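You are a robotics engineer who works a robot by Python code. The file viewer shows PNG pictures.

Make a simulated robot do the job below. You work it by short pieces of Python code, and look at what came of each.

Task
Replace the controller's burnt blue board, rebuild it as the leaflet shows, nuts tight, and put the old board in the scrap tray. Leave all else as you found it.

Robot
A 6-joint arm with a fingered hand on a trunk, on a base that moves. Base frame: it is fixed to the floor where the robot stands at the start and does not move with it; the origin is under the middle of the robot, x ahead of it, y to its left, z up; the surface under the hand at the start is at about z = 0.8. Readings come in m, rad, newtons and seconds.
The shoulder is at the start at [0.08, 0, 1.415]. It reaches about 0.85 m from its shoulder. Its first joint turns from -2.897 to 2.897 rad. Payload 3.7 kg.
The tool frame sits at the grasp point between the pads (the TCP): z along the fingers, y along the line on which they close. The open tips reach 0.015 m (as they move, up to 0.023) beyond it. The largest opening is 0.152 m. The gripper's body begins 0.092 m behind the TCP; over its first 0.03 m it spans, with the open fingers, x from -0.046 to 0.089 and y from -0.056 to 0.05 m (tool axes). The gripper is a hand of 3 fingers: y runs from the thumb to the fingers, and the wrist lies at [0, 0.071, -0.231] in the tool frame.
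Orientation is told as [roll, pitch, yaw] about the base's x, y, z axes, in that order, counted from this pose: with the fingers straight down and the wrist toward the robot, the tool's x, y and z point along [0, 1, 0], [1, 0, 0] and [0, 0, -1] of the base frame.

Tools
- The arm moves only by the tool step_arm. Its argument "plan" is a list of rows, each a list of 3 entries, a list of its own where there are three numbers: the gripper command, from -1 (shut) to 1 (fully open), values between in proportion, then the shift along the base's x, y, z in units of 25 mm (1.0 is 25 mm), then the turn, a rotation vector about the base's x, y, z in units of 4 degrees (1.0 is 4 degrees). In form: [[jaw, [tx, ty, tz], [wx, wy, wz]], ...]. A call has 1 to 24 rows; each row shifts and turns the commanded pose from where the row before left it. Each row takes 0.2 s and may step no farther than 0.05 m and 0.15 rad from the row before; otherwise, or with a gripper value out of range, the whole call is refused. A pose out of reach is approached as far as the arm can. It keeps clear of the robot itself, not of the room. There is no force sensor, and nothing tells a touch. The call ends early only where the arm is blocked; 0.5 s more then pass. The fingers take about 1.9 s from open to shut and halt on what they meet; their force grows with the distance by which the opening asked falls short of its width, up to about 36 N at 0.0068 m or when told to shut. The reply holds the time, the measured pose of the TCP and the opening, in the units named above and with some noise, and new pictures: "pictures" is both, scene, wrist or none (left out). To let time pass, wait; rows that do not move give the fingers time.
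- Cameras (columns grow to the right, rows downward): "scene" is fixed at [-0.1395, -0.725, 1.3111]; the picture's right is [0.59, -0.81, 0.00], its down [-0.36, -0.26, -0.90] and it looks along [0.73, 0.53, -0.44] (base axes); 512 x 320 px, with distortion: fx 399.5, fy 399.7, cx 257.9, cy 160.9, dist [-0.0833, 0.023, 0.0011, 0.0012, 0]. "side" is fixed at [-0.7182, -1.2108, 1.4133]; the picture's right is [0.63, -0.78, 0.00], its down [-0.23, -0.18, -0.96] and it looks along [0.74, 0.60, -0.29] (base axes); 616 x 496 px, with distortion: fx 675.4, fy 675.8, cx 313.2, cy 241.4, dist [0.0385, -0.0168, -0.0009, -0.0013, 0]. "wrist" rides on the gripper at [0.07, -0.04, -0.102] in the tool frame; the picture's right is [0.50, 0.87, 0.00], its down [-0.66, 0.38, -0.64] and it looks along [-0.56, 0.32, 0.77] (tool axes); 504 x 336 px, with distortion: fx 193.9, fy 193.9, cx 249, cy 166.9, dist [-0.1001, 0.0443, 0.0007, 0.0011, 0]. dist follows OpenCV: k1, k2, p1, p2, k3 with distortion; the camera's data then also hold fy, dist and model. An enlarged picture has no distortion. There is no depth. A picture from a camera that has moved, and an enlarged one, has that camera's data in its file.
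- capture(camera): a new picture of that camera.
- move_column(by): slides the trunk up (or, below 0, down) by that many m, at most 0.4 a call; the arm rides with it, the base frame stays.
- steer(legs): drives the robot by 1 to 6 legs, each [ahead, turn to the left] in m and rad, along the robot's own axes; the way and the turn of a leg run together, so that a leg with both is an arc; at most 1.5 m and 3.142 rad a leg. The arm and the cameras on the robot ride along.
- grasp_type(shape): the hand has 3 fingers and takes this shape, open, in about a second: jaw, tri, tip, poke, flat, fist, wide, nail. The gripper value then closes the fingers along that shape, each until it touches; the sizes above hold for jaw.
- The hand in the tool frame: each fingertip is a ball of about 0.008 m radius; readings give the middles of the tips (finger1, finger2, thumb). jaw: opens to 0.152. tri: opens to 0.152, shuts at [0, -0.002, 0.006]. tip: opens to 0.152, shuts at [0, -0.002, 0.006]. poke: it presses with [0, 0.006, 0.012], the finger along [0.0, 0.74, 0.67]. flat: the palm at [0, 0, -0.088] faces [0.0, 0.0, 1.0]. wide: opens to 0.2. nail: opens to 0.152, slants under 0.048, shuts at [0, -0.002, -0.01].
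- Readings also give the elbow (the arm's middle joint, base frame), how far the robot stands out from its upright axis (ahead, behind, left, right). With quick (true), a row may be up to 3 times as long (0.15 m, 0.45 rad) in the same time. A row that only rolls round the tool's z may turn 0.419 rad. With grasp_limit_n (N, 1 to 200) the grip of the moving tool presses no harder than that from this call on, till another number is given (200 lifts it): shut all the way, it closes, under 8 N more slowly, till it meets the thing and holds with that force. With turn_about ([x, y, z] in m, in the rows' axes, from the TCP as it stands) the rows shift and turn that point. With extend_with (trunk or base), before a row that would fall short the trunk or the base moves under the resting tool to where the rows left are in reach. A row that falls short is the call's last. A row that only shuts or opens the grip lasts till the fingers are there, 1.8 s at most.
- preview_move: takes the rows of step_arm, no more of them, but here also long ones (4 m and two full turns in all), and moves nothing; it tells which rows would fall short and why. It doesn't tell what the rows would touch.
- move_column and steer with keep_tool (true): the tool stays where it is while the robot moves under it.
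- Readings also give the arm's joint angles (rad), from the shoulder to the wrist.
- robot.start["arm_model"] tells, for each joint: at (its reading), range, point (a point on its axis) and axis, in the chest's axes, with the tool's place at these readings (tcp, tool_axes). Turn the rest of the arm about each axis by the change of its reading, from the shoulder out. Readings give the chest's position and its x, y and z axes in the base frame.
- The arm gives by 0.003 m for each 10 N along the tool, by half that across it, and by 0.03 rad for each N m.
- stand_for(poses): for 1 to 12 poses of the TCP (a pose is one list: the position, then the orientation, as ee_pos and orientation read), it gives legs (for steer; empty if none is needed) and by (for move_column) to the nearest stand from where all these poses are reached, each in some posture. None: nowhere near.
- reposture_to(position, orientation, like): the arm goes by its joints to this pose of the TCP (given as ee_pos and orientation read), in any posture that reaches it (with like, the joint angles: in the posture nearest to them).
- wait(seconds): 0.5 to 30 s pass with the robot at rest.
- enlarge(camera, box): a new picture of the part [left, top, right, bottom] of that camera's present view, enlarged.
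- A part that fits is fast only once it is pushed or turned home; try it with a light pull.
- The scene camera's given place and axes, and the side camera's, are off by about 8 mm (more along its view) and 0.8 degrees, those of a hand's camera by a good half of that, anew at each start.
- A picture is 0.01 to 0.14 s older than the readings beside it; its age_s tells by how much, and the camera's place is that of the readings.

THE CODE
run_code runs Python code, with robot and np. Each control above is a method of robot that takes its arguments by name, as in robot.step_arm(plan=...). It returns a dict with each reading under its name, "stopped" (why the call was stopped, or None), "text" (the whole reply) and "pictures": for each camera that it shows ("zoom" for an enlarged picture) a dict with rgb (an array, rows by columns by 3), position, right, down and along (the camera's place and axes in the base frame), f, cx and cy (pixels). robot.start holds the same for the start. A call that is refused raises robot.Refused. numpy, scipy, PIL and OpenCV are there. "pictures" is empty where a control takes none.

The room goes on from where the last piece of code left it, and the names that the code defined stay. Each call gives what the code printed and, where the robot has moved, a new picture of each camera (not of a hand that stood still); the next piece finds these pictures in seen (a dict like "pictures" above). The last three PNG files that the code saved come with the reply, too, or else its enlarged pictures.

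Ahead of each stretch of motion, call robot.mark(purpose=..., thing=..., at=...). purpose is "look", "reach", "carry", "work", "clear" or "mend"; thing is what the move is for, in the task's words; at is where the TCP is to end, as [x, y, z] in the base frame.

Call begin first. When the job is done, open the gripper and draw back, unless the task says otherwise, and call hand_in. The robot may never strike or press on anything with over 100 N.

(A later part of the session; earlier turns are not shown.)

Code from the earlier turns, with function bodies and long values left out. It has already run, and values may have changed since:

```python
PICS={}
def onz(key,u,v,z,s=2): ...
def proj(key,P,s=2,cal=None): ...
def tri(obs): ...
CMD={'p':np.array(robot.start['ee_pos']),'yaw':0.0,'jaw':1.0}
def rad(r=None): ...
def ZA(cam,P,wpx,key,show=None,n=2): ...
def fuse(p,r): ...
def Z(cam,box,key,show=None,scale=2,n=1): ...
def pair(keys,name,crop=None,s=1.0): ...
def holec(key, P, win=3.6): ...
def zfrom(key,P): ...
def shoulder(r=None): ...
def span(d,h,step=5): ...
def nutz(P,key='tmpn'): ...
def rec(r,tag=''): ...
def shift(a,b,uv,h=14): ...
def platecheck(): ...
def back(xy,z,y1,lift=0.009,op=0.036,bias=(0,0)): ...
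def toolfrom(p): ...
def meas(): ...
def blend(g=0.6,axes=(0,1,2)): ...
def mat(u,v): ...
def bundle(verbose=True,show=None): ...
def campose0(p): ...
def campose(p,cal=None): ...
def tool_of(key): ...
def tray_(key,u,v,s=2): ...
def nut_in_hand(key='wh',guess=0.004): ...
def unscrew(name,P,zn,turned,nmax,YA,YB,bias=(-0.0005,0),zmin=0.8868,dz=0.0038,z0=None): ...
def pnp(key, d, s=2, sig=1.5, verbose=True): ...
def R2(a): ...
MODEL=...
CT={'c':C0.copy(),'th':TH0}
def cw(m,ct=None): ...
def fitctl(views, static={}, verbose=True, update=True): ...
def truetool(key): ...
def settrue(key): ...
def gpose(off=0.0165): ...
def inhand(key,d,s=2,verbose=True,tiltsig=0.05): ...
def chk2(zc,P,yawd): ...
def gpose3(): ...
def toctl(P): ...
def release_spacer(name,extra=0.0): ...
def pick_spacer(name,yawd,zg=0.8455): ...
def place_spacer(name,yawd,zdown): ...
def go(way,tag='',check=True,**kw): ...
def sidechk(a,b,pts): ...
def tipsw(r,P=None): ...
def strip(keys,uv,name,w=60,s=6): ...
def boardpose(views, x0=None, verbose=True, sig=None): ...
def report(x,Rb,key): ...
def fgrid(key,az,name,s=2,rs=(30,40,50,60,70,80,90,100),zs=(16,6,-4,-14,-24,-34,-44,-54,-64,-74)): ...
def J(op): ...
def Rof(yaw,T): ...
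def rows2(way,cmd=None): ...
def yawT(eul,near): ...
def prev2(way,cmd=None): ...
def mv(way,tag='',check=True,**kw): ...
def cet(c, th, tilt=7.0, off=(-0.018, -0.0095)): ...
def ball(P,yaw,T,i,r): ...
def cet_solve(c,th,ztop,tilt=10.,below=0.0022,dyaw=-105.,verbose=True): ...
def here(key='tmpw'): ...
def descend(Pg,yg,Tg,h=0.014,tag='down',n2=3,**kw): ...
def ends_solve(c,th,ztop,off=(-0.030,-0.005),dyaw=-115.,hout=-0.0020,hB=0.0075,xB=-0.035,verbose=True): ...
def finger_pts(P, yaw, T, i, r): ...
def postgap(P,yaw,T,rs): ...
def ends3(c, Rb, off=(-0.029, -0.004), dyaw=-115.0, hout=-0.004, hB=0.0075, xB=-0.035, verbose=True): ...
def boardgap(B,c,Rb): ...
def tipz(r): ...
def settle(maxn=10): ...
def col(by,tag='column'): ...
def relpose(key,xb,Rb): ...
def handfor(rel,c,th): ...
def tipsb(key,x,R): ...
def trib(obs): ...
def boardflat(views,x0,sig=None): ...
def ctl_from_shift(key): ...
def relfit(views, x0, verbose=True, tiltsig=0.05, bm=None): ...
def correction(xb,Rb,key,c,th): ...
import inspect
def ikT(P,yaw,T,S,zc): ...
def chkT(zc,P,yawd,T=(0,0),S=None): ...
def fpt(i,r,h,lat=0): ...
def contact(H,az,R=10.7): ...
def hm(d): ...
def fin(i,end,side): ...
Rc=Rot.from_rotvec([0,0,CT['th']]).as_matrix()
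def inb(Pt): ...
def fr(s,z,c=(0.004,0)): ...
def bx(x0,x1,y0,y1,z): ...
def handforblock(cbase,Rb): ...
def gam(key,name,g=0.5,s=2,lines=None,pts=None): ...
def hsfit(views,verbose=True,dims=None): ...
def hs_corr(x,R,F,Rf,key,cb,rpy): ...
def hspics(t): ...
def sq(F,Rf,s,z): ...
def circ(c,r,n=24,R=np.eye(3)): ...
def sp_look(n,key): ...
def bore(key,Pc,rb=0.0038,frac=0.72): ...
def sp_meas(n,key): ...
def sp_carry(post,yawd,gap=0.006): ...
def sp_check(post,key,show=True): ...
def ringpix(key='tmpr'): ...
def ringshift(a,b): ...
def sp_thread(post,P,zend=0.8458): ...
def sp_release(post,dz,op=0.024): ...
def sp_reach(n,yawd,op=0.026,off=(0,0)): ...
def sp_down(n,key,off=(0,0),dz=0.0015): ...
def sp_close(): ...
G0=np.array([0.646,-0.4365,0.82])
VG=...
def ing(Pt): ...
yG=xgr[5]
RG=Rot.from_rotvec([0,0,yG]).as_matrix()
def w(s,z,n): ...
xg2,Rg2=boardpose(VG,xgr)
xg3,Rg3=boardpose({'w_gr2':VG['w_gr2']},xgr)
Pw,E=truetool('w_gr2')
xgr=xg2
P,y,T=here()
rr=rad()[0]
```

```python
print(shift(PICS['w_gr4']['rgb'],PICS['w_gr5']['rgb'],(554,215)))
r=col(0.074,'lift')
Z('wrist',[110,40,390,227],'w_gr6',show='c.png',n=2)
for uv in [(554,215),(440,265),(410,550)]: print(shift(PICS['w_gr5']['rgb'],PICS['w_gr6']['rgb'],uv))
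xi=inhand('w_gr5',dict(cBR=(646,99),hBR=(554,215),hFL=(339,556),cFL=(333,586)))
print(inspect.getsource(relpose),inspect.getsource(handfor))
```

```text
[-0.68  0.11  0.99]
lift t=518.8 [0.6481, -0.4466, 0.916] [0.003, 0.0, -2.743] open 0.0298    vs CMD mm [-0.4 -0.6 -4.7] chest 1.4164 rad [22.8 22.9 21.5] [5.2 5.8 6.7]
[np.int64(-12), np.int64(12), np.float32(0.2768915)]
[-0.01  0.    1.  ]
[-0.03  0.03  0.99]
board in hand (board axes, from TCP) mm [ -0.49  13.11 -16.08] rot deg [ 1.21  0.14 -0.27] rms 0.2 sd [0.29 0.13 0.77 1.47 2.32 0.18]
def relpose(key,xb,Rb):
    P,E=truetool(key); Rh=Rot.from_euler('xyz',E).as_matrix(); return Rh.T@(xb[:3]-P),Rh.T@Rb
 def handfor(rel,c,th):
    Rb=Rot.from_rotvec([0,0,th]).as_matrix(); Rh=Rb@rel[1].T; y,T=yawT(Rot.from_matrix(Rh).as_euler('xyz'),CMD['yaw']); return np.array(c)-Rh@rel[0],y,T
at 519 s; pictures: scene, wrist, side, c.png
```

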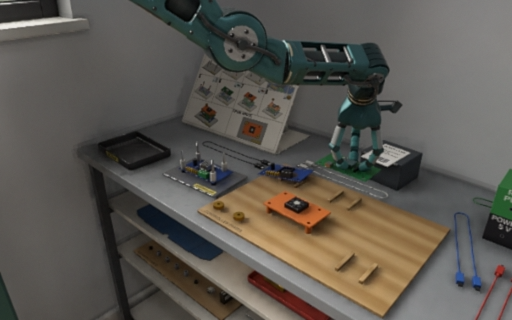

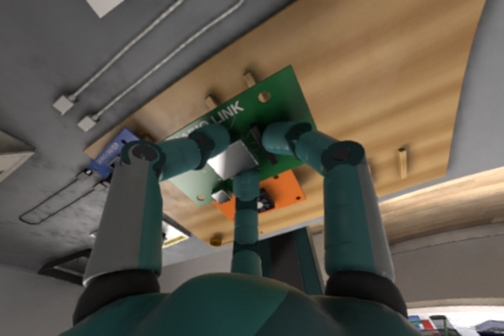

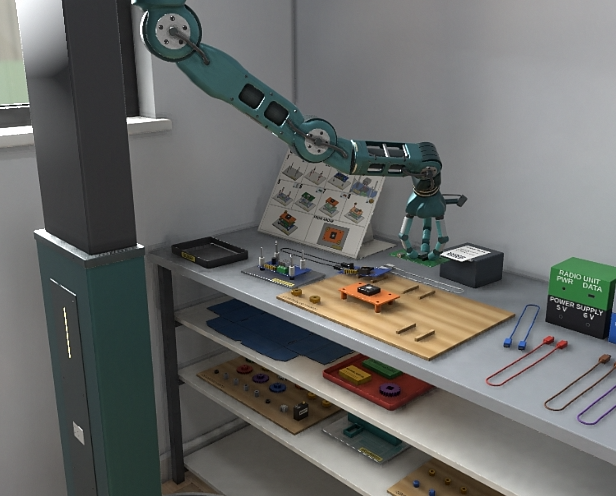

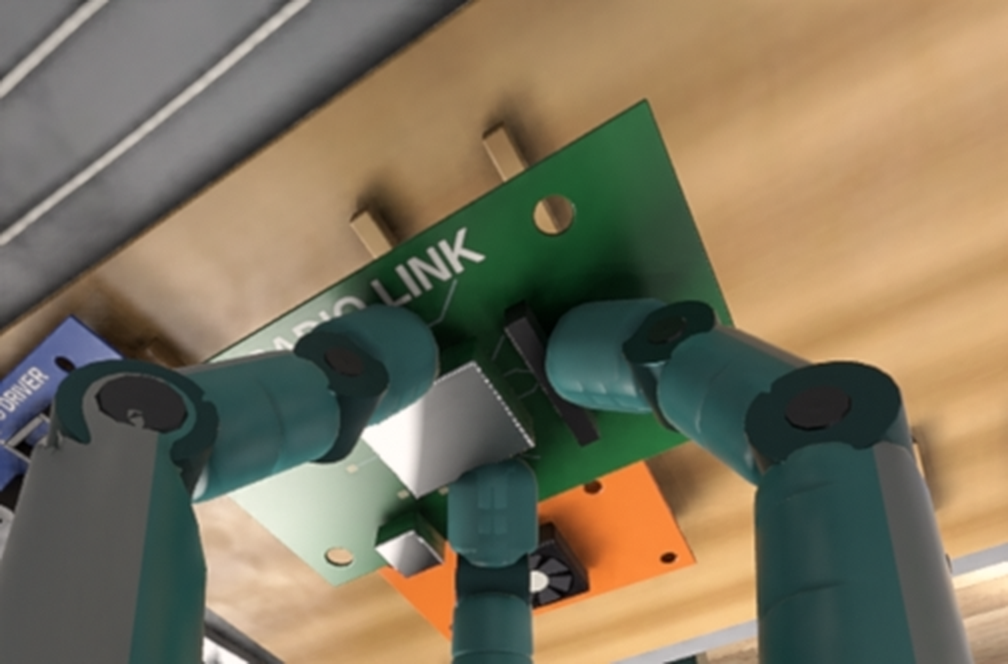

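```python
Pt=np.r_[CT['c'],0.9075]+Rc@np.array([0.0007,-0.0131,0])+[0.0005,0.0005,0]; yt=CT['th']+np.radians(-149.8)
p0=CMD['p'].copy(); y0=CMD['yaw']
def w(s,z,n): return dict(p=[*(p0[:2]+s*(Pt[:2]-p0[:2])),z],yaw=y0+s*(yt-y0),T=[0,0],n=n)
r=mv([w(0.03,0.92,1),w(0.09,0.92,1),w(0.91,0.92,9),w(0.97,0.918,1),w(0.995,0.914,1),w(1,Pt[2],1)],'carry')
def stackpics(t,z=0.875):
    Z('wrist',[110,40,390,227],'w_'+t,show='c.png',n=2)
    ZA('scene',np.r_[CT['c'],z],76,'sc_'+t,show='a.png',n=2); ZA('side',np.r_[CT['c'],z],76,'si_'+t,show='b.png',n=2)
    for k in ['w_','sc_','si_']: print(k,{n:proj(k+t,cw(n)).round(0).tolist() for n in ['pFL','pFR','pBL','pBR']})
stackpics('gr7'); print(MODEL)
```

```text
carry t=522.1 [0.5607, -0.0908, 0.9044] [-0.006, 0.001, -2.673] open 0.03    vs CMD mm [-2.  -1.2 -3.1] yaw -0.002 T [0.006 0.002] rad [22.9 22.8 21.5] [6.  4.7 6.7]
w_ {'pFL': [347.0, 509.0], 'pFR': [697.0, 368.0], 'pBL': [202.0, 389.0], 'pBR': [542.0, 183.0]}
sc_ {'pFL': [220.0, 312.0], 'pFR': [624.0, 437.0], 'pBL': [423.0, 196.0], 'pBR': [777.0, 346.0]}
si_ {'pFL': [253.0, 497.0], 'pFR': [736.0, 600.0], 'pBL': [494.0, 389.0], 'pBR': [918.0, 538.0]}
{'plFL': array([-0.0692,  0.0947,  0.8075]), 'plFR': array([-0.0691, -0.0945,  0.8075]), 'plBR': array([ 0.0593, -0.095 ,  0.8073]), 'plBL': array([0.059 , 0.0946, 0.8074]), 'pFL': array([-0.028 ,  0.055 ,  0.8718]), 'pFR': array([-0.028 , -0.055 ,  0.8776]), 'pBR': array([ 0.028 , -0.042 ,  0.8718]), 'pBL': array([0.028 , 0.055 , 0.8776]), 'lab1': array([-0.0525, -0.0888,  0.8084]), 'lab2': array([-0.0665, -0.0876,  0.8082]), 'sFL': array([-0.028 ,  0.055 ,  0.8178]), 'sFR': array([-0.028 , -0.055 ,  0.8178]), 'sBL': array([0.028 , 0.055 , 0.8178]), 'sBR': array([ 0.028 , -0.042 ,  0.8178])}
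at 522 s; pictures: scene, wrist, side, c.png, a.png, b.png
```

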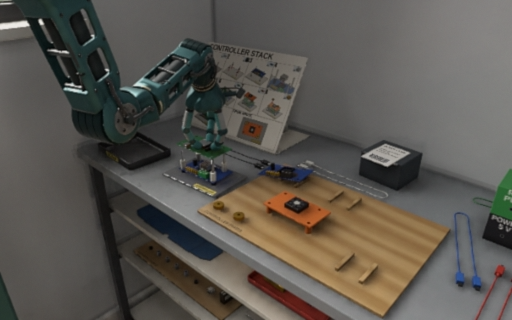

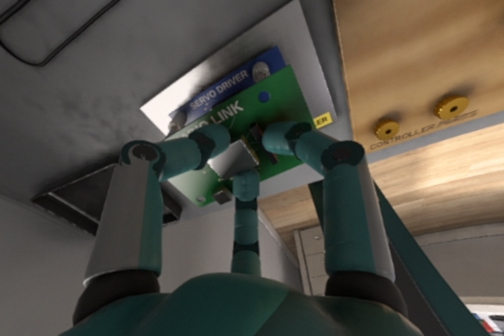

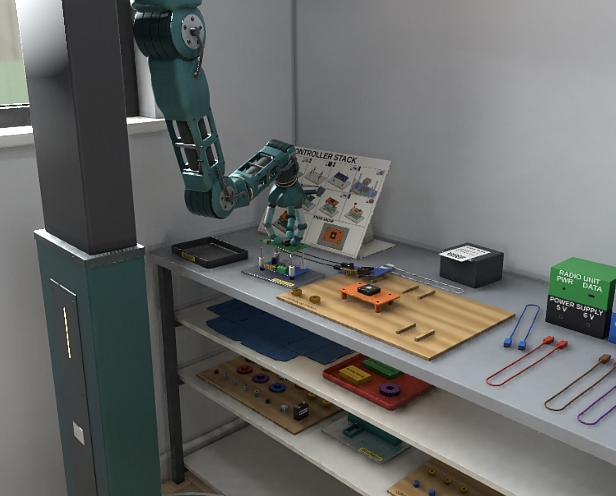

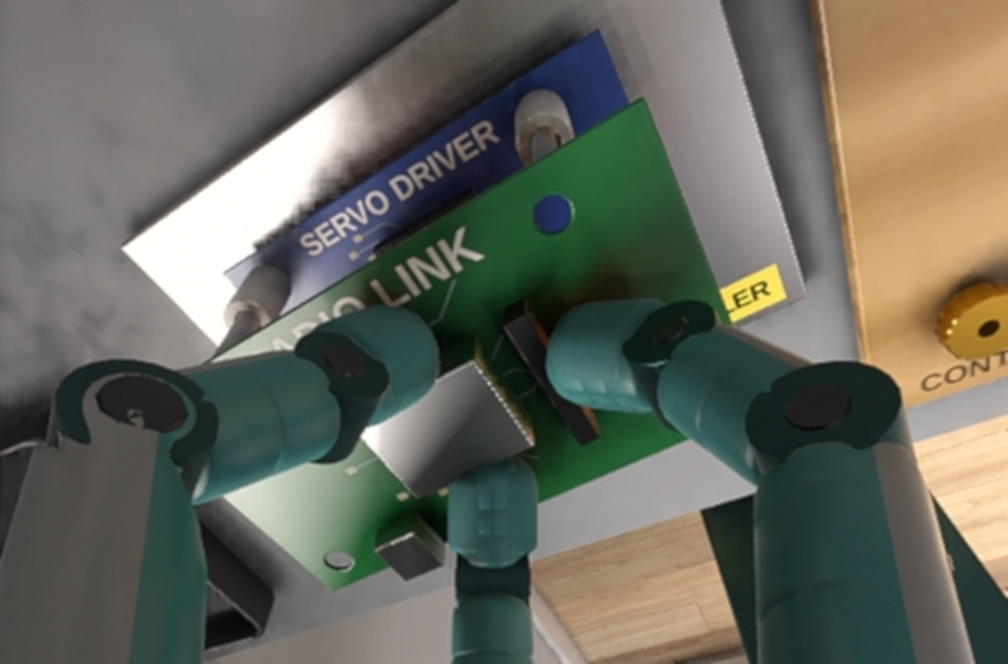

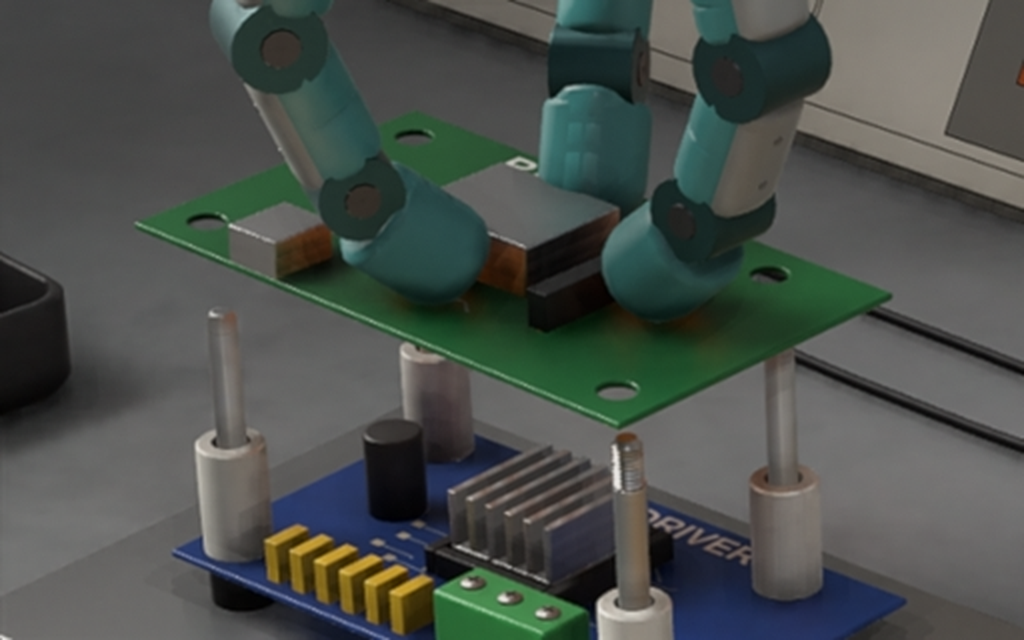

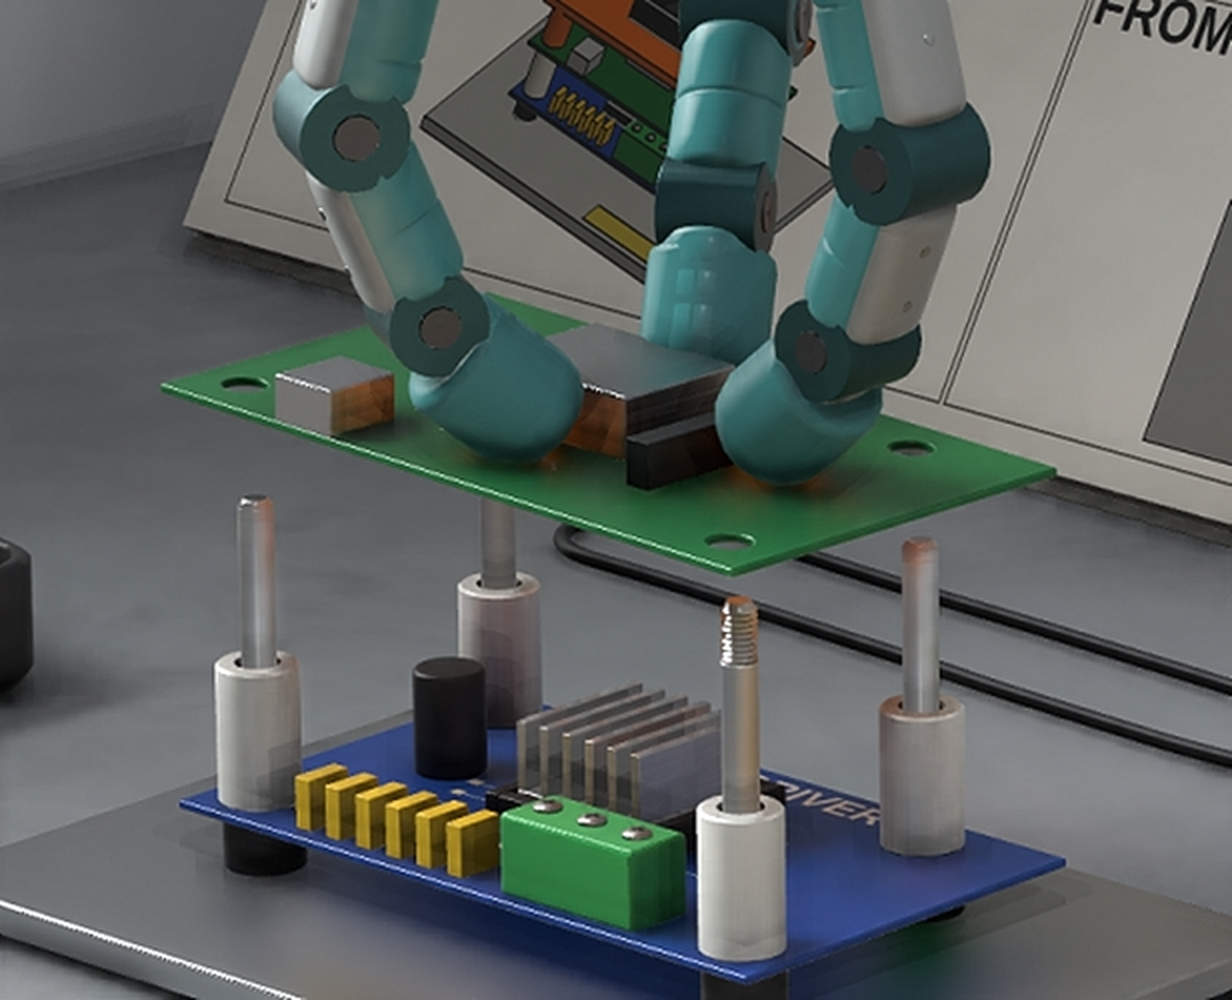

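```python
for n in ['FL','FR','BL','BR']: MODEL['w'+n]=np.r_[MODEL['p'+n][:2],0.8434]
V={'w_gr7':(dict(cBR=(645,98),hBR=(553,214),hFL=(339,561),cFL=(333,591)),dict(plBL=(121,247),plFR=(806,296),wBR=(543,136),wBL=(246,314))),
'sc_gr7':(dict(cFL=(134,223),cFR=(621,423),cBR=(892,294),cBL=(414,111),hFL=(207,220),hFR=(617,390),hBR=(769,274),hBL=(414,136)),dict(pFL=(222,311),pFR=(626,437),wBR=(785,478),wFL=(231,441),wFR=(634,602))),
'si_gr7':(dict(cFL=(160,386),cFR=(733,573),cBR=(1057,469),hFL=(243,383),hFR=(729,541),hBR=(911,448)),dict(pFL=(254,497),pFR=(738,599),pBR=(919,539),wBL=(499,584)))}
xb,Rb=relfit(V,np.r_[CT['c'],0.888,0,0,CT['th']])
w_=correction(xb,Rb,'w_gr7',np.r_[CT['c'],0.8825],CT['th'])
```

```text
w_gr7 [[0.6, -0.7], [0.1, 0.2], [-0.4, -0.9], [-0.1, -0.1], [0.3, -1.7], [0.2, -2.3], [-1.1, 4.8], [-0.2, 5.3]]
   sc_gr7 [[1.4, -0.8], [-0.5, 1.3], [-0.6, -0.4], [-1.0, -1.2], [0.9, 1.4], [0.6, 0.2], [-0.5, 1.0], [-0.6, 1.2], [-0.0, 0.5], [-0.2, 0.0], [-1.7, -1.2], [2.4, -0.3], [0.3, -1.9]]
   si_gr7 [[-0.8, -3.2], [0.2, -2.5], [-1.5, -0.9], [1.5, 1.3], [0.9, 0.9], [-1.2, 0.1], [0.6, 1.0], [-0.6, 1.8], [0.2, -0.3], [0.4, 0.2]]
centre-CT mm [-1.36  0.48] z 0.8892 roll pitch dyaw deg [2.09 0.57 0.1 ] sd [0.22 0.2  0.15 0.08 0.13 0.07]
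    FL [-1.2  0.4 19.7]
    FR [-1.1  0.5  9.9]
    BL [-1.6  0.5 13.4]
    BR [-1.5  0.6 15.6]
correction mm [ 1.21  0.09 -6.23] yaw -0.0016 T [-0.0371 -0.0079]
at 522 s; pictures: none, as the robot has not moved
```

```python
r=mv([dict(w_,n=3)],'align')
stackpics('gr8')
```

```text
align t=523.2 [0.5633, -0.0916, 0.8967] [0.039, -0.009, -2.673] open 0.03    vs CMD mm [-0.6 -2.1 -4.6] yaw 0.000 T [-0.002 -0.002] rad [22.9 23.1 21.5] [6.  5.5 6.7]
w_ {'pFL': [341.0, 542.0], 'pFR': [701.0, 392.0], 'pBL': [190.0, 422.0], 'pBR': [543.0, 207.0]}
sc_ {'pFL': [220.0, 312.0], 'pFR': [624.0, 437.0], 'pBL': [423.0, 196.0], 'pBR': [777.0, 346.0]}
si_ {'pFL': [253.0, 497.0], 'pFR': [736.0, 600.0], 'pBL': [494.0, 389.0], 'pBR': [918.0, 538.0]}
at 523 s; pictures: scene, wrist, side, c.png, a.png, b.png
```

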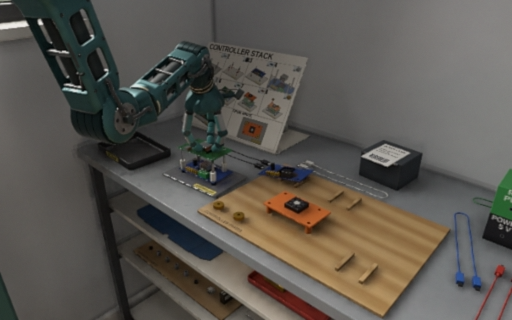

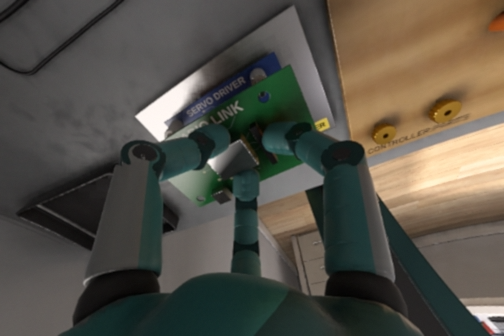

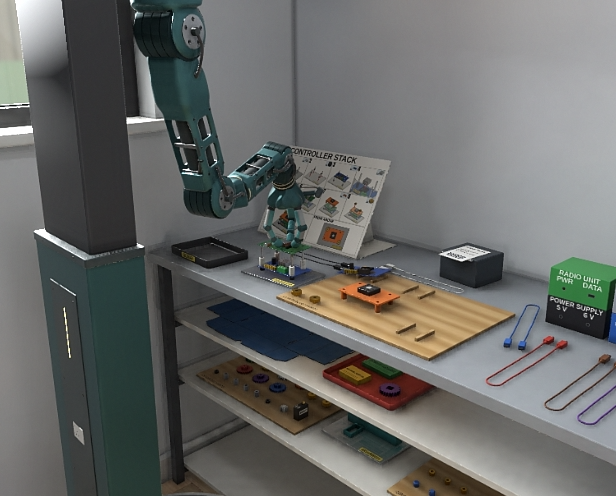

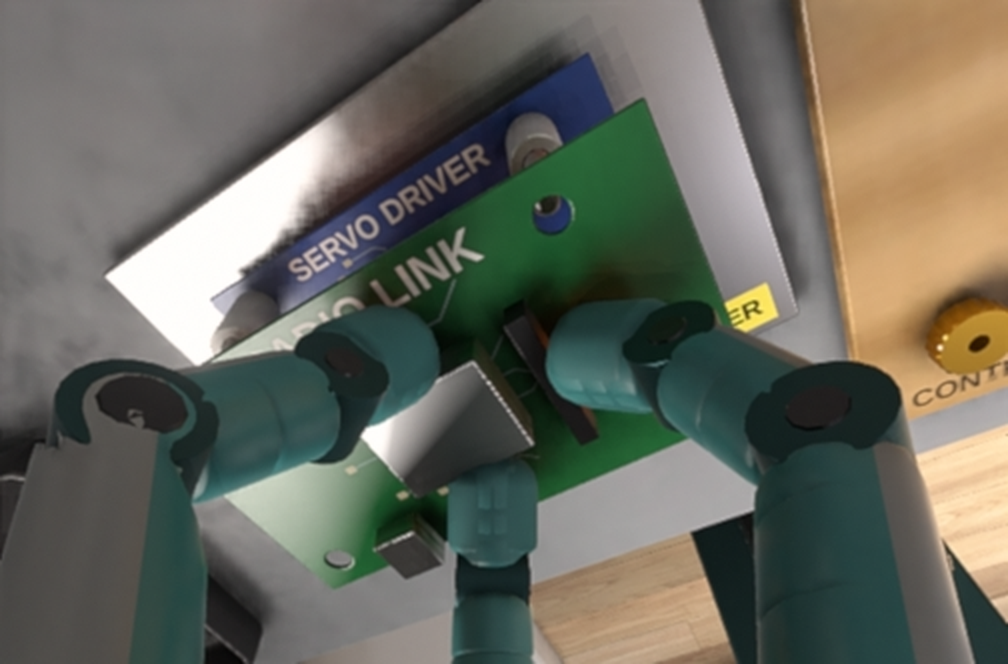

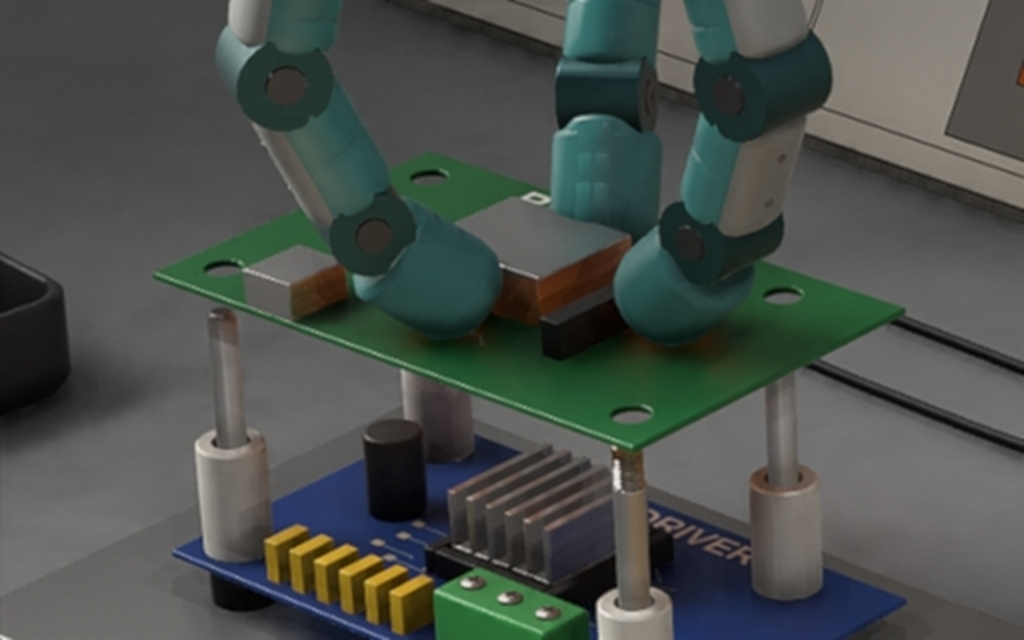

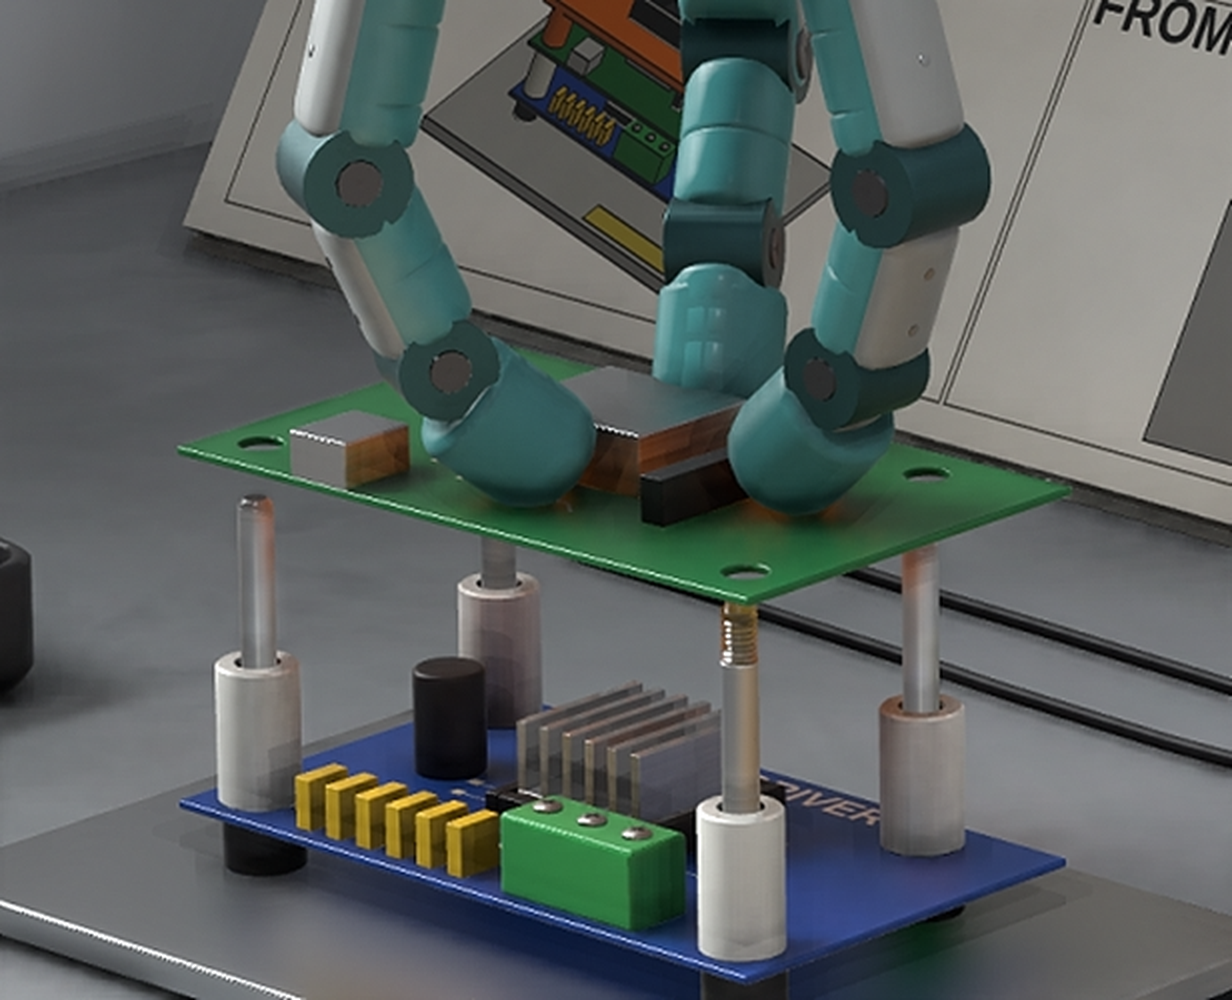

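```python
V={'w_gr8':(dict(cBR=(645,98),hBR=(553,214),hFL=(339,560),cFL=(333,590)),dict(plBL=(104,275),plFR=(798,315),pBR=(551,204))),
'sc_gr8':(dict(cFL=(153,273),cFR=(634,446),cBR=(907,312),cBL=(430,152),hFL=(224,268),hFR=(632,414),hBR=(783,295),hBL=(429,176)),dict(pFL=(222,311),pFR=(626,437),wBR=(785,478),wFL=(231,441),wFR=(634,602))),
'si_gr8':(dict(cFL=(176,448),cFR=(749,602),cBR=(1072,489),hFL=(260,442),hFR=(745,572),hBR=(927,473)),dict(pFL=(254,497),pFR=(738,599),pBR=(919,539),wBL=(499,584)))}
xb,Rb=relfit(V,np.r_[CT['c'],0.882,0,0,CT['th']])
w_=correction(xb,Rb,'w_gr8',np.r_[CT['c'],xb[2]],CT['th'])
```

```text
w_gr8 [[0.9, 0.2], [0.0, 0.9], [-0.9, -0.6], [-0.6, 0.0], [1.0, 0.4], [1.2, -1.0], [-2.0, -0.2]]
   sc_gr8 [[0.7, -1.0], [1.5, 1.4], [-2.3, -2.9], [-1.5, -0.7], [1.5, 0.2], [0.5, 0.5], [-0.8, 1.3], [-0.1, 1.8], [-0.1, 0.8], [-0.3, 0.4], [-1.8, -0.9], [2.3, 0.0], [0.2, -1.5]]
   si_gr8 [[0.4, -2.3], [0.3, -2.0], [-1.2, -0.9], [1.4, 1.3], [1.0, 0.8], [-1.7, 2.3], [0.3, 0.5], [-0.9, 1.3], [-0.1, -0.8], [0.1, -0.3]]
centre-CT mm [ 1.28 -0.56] z 0.8816 roll pitch dyaw deg [-0.52 -0.57  0.07] sd [0.22 0.21 0.15 0.08 0.14 0.07]
    FL [ 1.4 -0.6  9.1]
    FR [ 1.5 -0.6  4.3]
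    BL [ 1.  -0.5  3.8]
    BR [ 1.1 -0.5 10.5]
correction mm [-1.15  0.41 -0.13] yaw -0.0010 T [0.0097 0.0094]
at 523 s; pictures: none, as the robot has not moved
```

```python
def track(V,t0,t1):
    out={}
    for k,(b,c) in V.items():
        k1=k.replace(t0,t1); A,B=PICS[k],PICS[k1]
        def mvp(uv):
            s=shift(A['rgb'],B['rgb'],uv); return (uv[0]+2*float(s[0]),uv[1]+2*float(s[1])),float(s[2])
        nb={n:mvp(uv) for n,uv in b.items()}; nc={n:mvp(uv) for n,uv in c.items()} if A['cam']=='wrist' else {n:(uv,1) for n,uv in c.items()}
        out[k1]=({n:v[0] for n,v in nb.items() if v[1]>0.8},{n:v[0] for n,v in nc.items() if v[1]>0.8})
    return out
r=mv([dict(dp=[-0.0011,0.00045,0],n=1)],'align')
stackpics('gr9'); V9=track(V,'gr8','gr9'); print({k:(list(v[0]),list(v[1])) for k,v in V9.items()})
xb,Rb=relfit(V9,xb)
```

```text
align t=523.9 [0.5626, -0.0908, 0.8988] [0.037, -0.009, -2.674] open 0.0298    vs CMD mm [-0.2 -1.7 -2.5] yaw -0.001 T [-0.    -0.001] rad [22.9 23.1 21.5] [6.  5.5 6.7]
w_ {'pFL': [343.0, 536.0], 'pFR': [701.0, 385.0], 'pBL': [194.0, 415.0], 'pBR': [544.0, 201.0]}
sc_ {'pFL': [220.0, 312.0], 'pFR': [624.0, 437.0], 'pBL': [423.0, 196.0], 'pBR': [777.0, 346.0]}
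si_ {'pFL': [253.0, 497.0], 'pFR': [736.0, 600.0], 'pBL': [494.0, 389.0], 'pBR': [918.0, 538.0]}
{'w_gr9': (['cBR', 'hFL', 'cFL'], ['plBL', 'plFR']), 'sc_gr9': (['cFL', 'cBR', 'cBL', 'hFL', 'hFR', 'hBR', 'hBL'], ['pFL', 'pFR', 'wBR', 'wFL', 'wFR']), 'si_gr9': (['cFL', 'cBR', 'hFL', 'hFR', 'hBR'], ['pFL', 'pFR', 'pBR', 'wBL'])}
   w_gr9 [[-0.2, 0.6], [0.1, 0.2], [0.4, 0.4], [0.1, -0.5], [-0.5, -1.3]]
   sc_gr9 [[2.4, -0.6], [-2.0, -1.8], [-1.9, -0.7], [1.3, 0.1], [0.7, 0.6], [-0.6, 1.7], [-0.4, 2.0], [-0.0, 0.8], [-0.2, 0.4], [-1.7, -0.9], [2.4, 0.0], [0.3, -1.5]]
   si_gr9 [[5.4, -1.9], [-6.9, -2.2], [2.9, 0.7], [1.1, 0.1], [-2.2, 2.4], [0.1, 0.5], [-1.1, 1.3], [-0.2, -0.8], [-0.1, -0.3]]
centre-CT mm [ 0.02 -0.38] z 0.8818 roll pitch dyaw deg [-0.6  -0.87  0.15] sd [0.28 0.27 0.18 0.09 0.16 0.1 ]
    FL [ 0.1 -0.5  9. ]
    FR [ 0.4 -0.5  4.4]
    BL [-0.3 -0.3  4.1]
    BR [-0.1 -0.3 10.9]
at 524 s; pictures: scene, wrist, side, c.png, a.png, b.png
```

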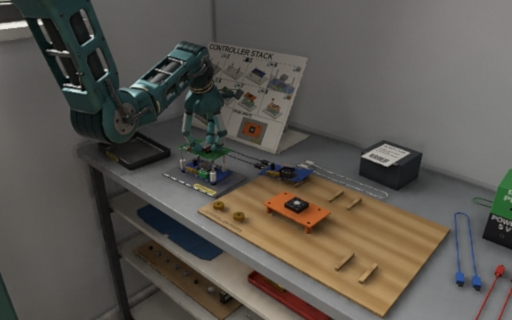

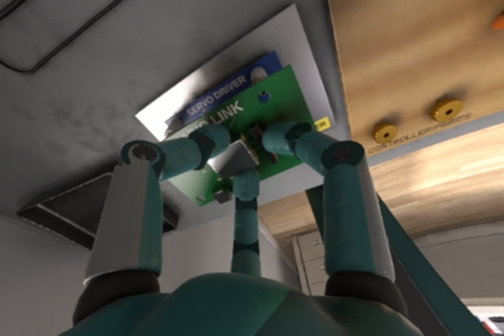

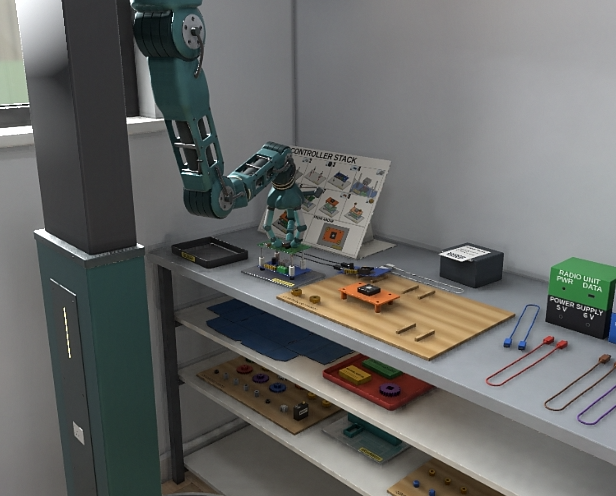

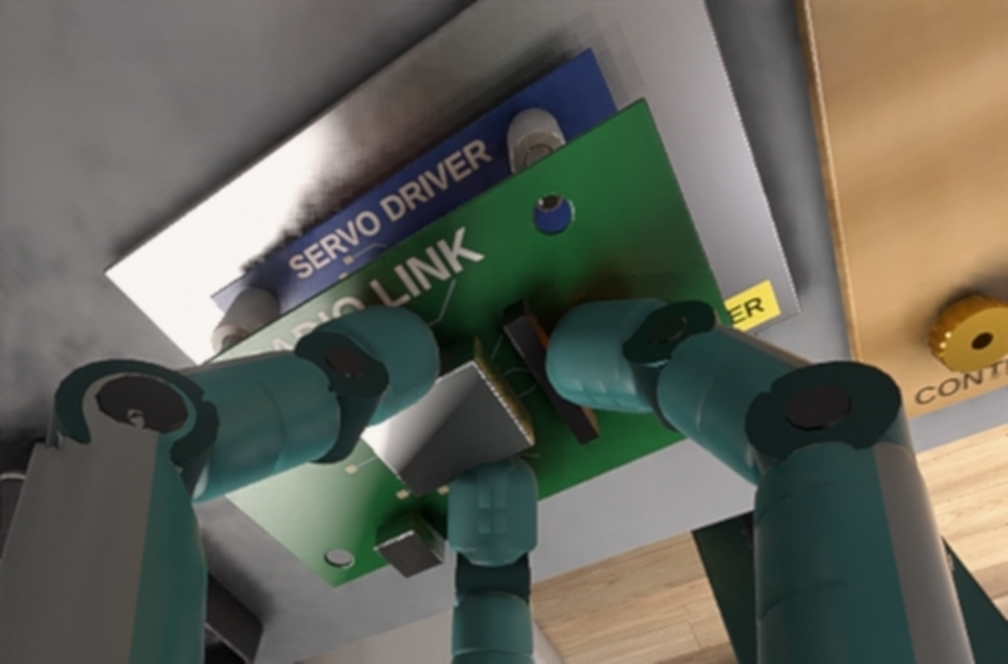

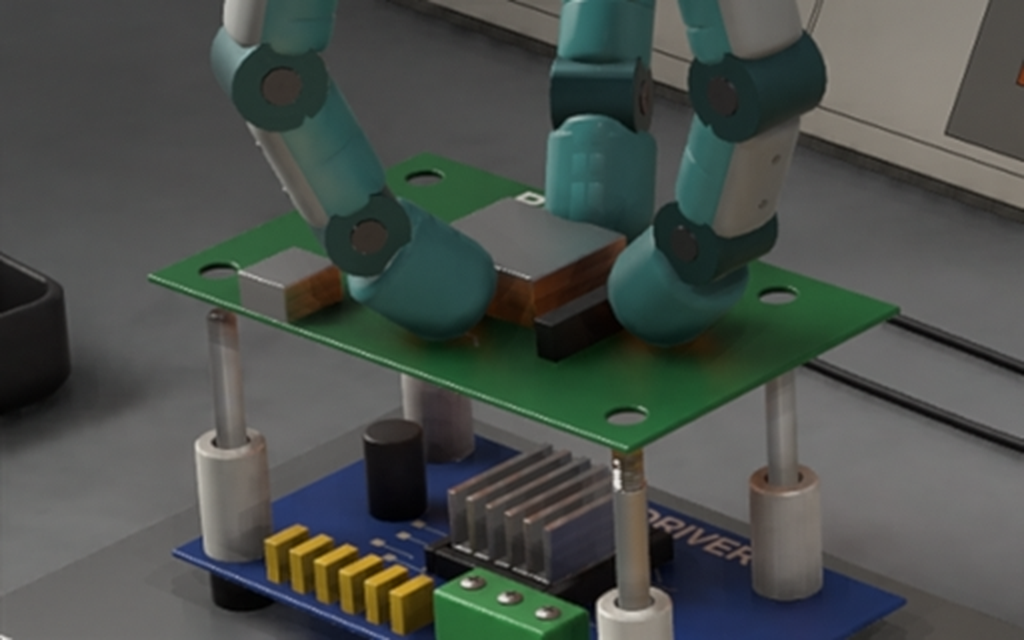

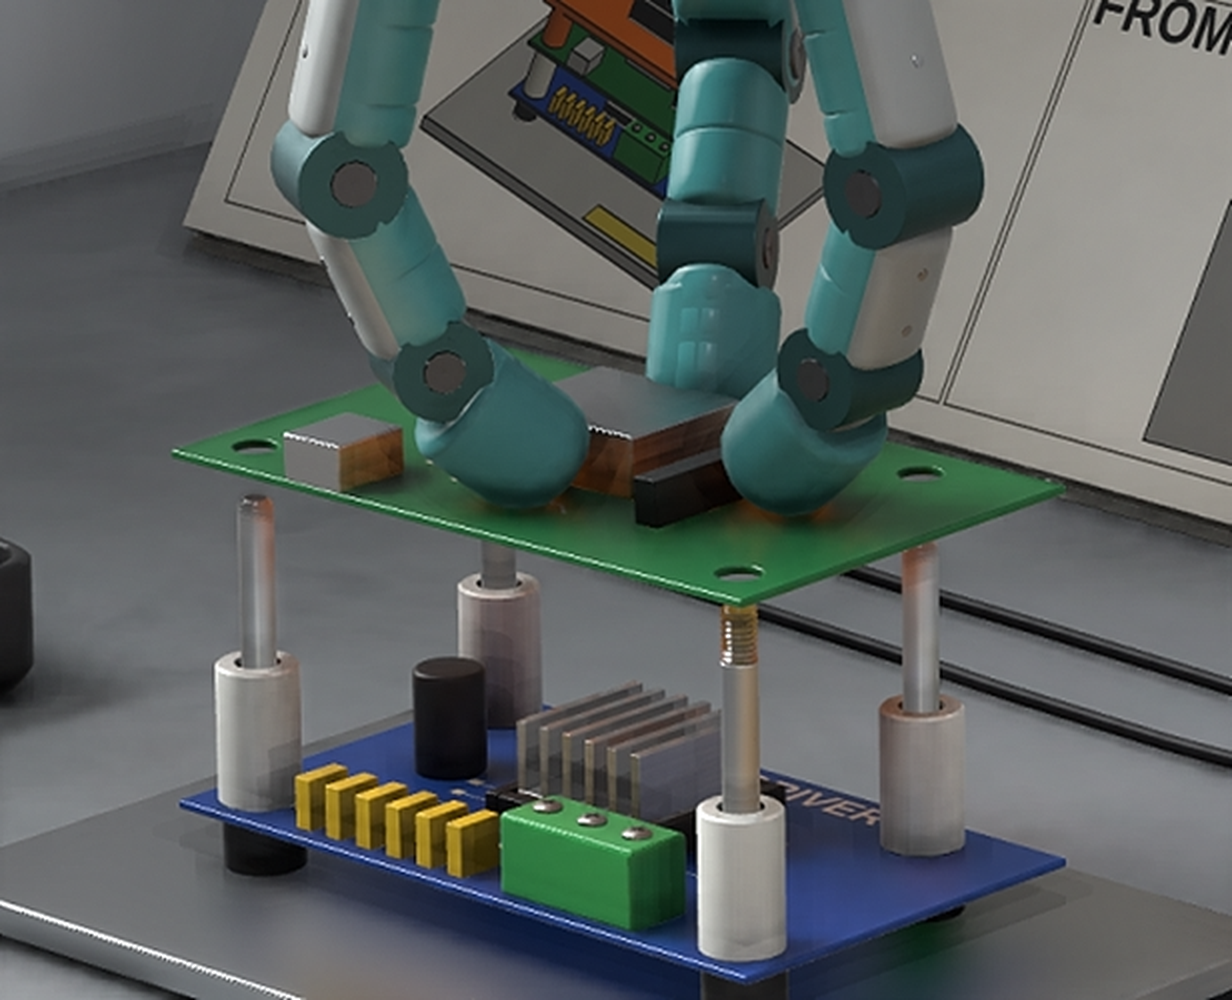

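```python
r=col(-0.014,'thread')
stackpics('gr10')
for uv in [(440,265),(410,550),(645,98)]: print(shift(PICS['w_gr9']['rgb'],PICS['w_gr10']['rgb'],uv))
```

```text
thread t=524.8 [0.5627, -0.0897, 0.8839] [0.037, -0.009, -2.674] open 0.0297    vs CMD mm [-0.1 -0.6 -3.4] chest 1.4029 rad [22.9 21.1 21.5] [6.  5.9 6.7]
w_ {'pFL': [336.0, 573.0], 'pFR': [723.0, 418.0], 'pBL': [171.0, 451.0], 'pBR': [553.0, 221.0]}
sc_ {'pFL': [220.0, 312.0], 'pFR': [624.0, 437.0], 'pBL': [423.0, 196.0], 'pBR': [777.0, 346.0]}
si_ {'pFL': [253.0, 497.0], 'pFR': [736.0, 600.0], 'pBL': [494.0, 389.0], 'pBR': [918.0, 538.0]}
[-0.11 -0.06  0.99]
[-0.39 -0.29  0.98]
[ 0.08 -0.42  0.98]
at 525 s; pictures: scene, wrist, side, c.png, a.png, b.png
```

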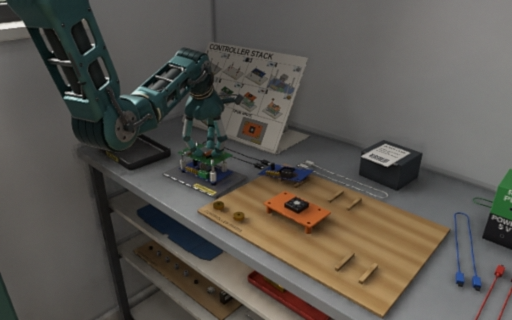

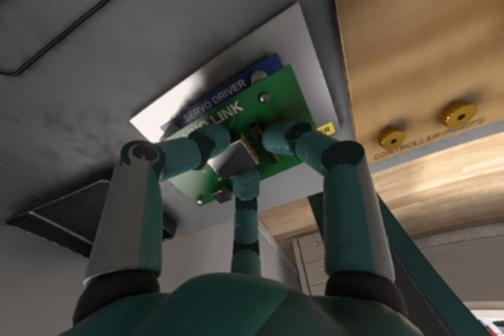

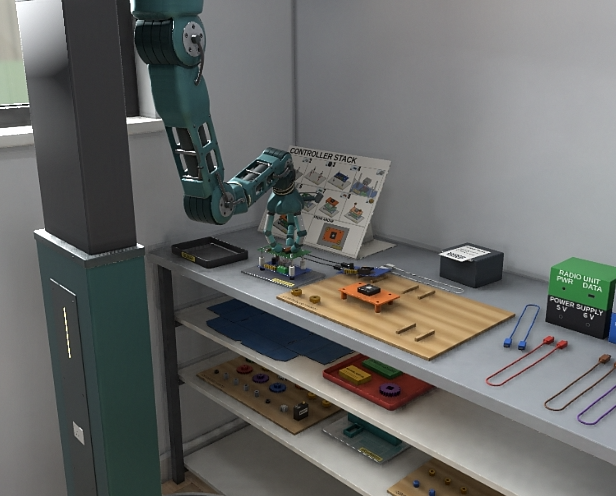

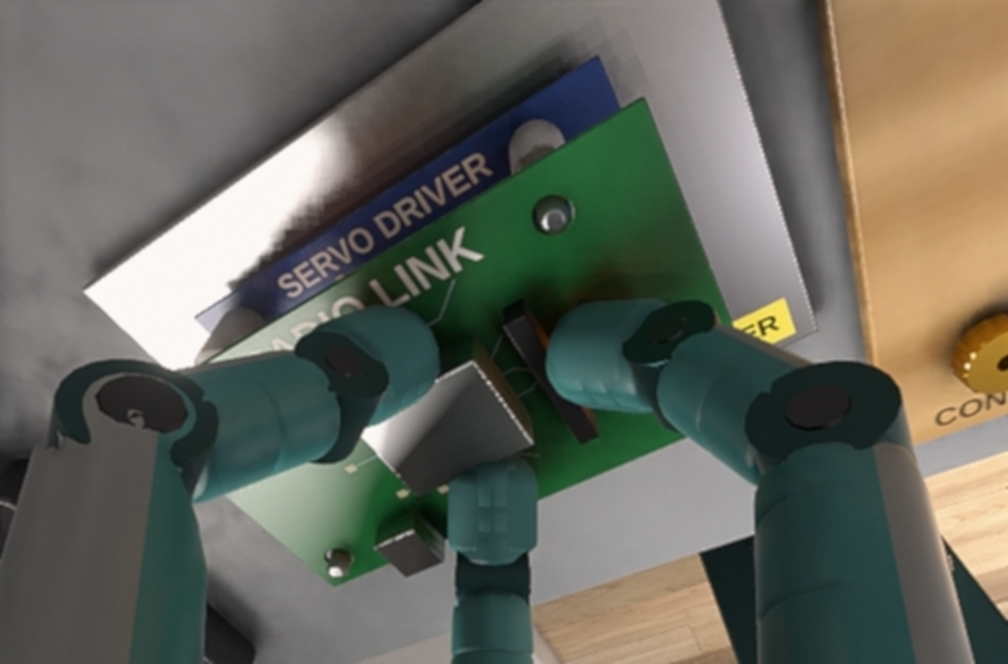

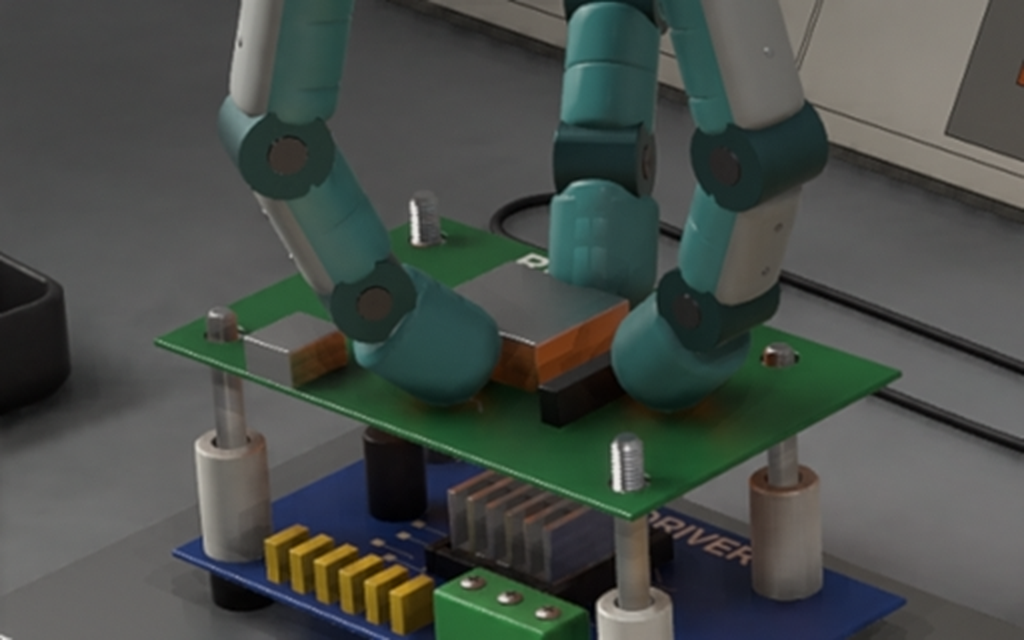

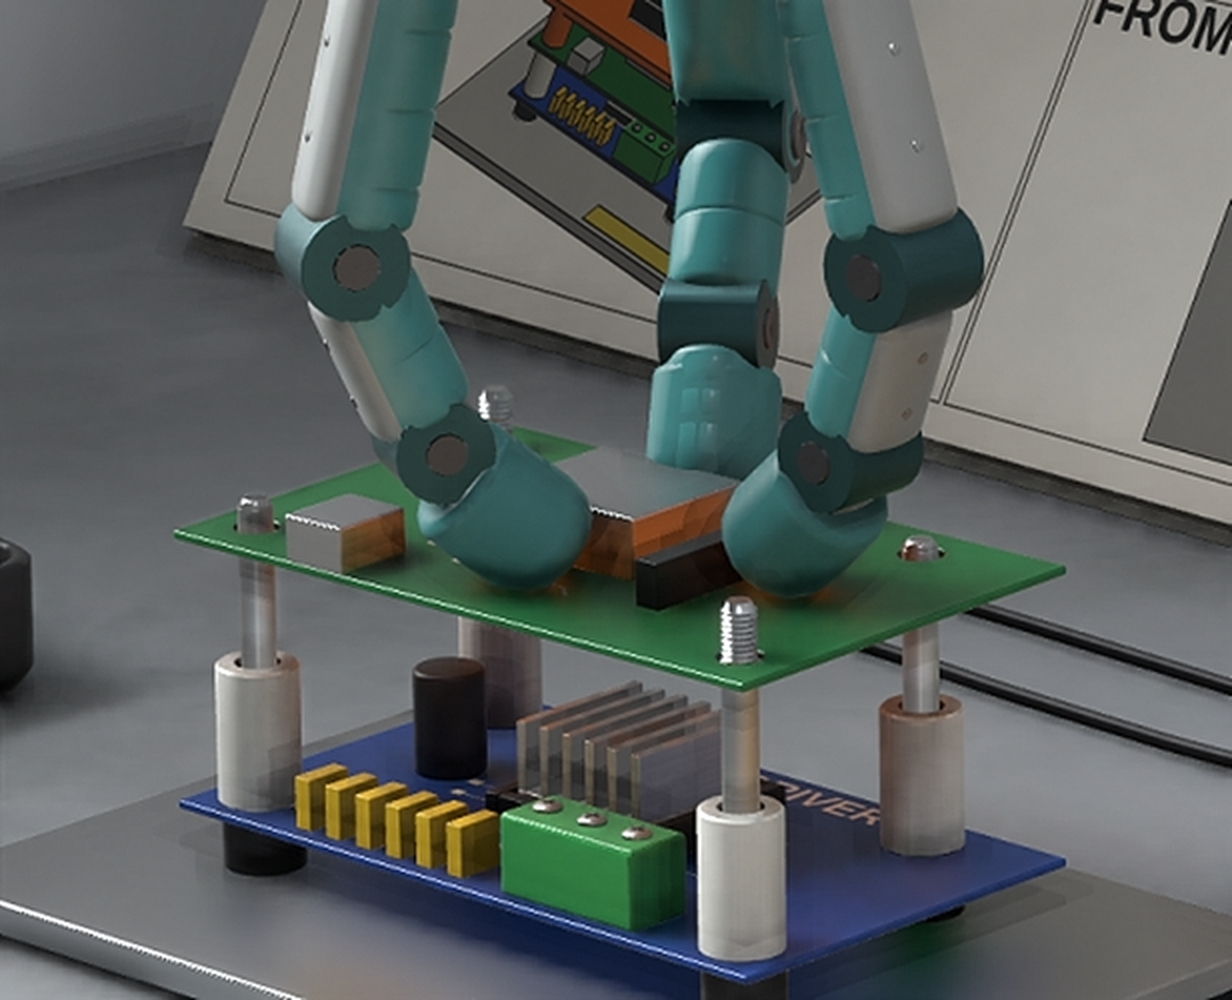

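```python
r=col(-0.0224,'lower')
ZA('side',np.r_[CT['c'],0.85],76,'si_gr11',show='a.png',n=2)
Z('wrist',[110,40,390,227],'w_gr11',n=1); print([shift(PICS['w_gr10']['rgb'],PICS['w_gr11']['rgb'],uv) for uv in [(440,265),(645,98)]])
robot.mark(purpose='clear',thing='green board',at=[0.5627,-0.09,0.905])
r=mv([dict(jaw=J(0.04),n=1)],'let go')
r=col(0.044,'up')
Z('side',[235,222,338,305],'si_c11',show='b.png'); ctl_from_shift('si_c11')
ZA('scene',np.array([0.525,-0.374,0.83]),90,'sc_o1',show='c.png',n=3); ZA('side',np.array([0.525,-0.374,0.83]),90,'si_o1',n=3)
```

```text
lower t=525.8 [0.562, -0.09, 0.8609] [0.037, -0.009, -2.674] open 0.0299    vs CMD mm [-0.8 -0.9 -4. ] chest 1.379 rad [22.9 21.1 21.5] [6.  5.9 6.7]
[array([ 0.09, -0.13,  1.  ]), array([-0.19, -0.07,  0.93])]
let go t=527.0 [0.562, -0.09, 0.8607] [0.037, -0.009, -2.674] open 0.0406    vs CMD mm [-0.8 -0.9 -4.2] yaw -0.001 T [-0.    -0.001] rad [27.8 27.5 28.3] [6.  6.3 5.8]
up t=528.1 [0.5623, -0.0901, 0.9046] [0.037, -0.009, -2.674] open 0.0414    vs CMD mm [-0.5 -1.  -4.3] chest 1.4247 rad [27.8 27.5 28.3] [6.  6.3 5.8]
shift mm [ 0.61 -0.23] deg 0.25 res [ 0.04  0.16 -0.06 -0.1   0.02 -0.04]
at 528 s; pictures: scene, wrist, side, a.png, b.png, c.png
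```

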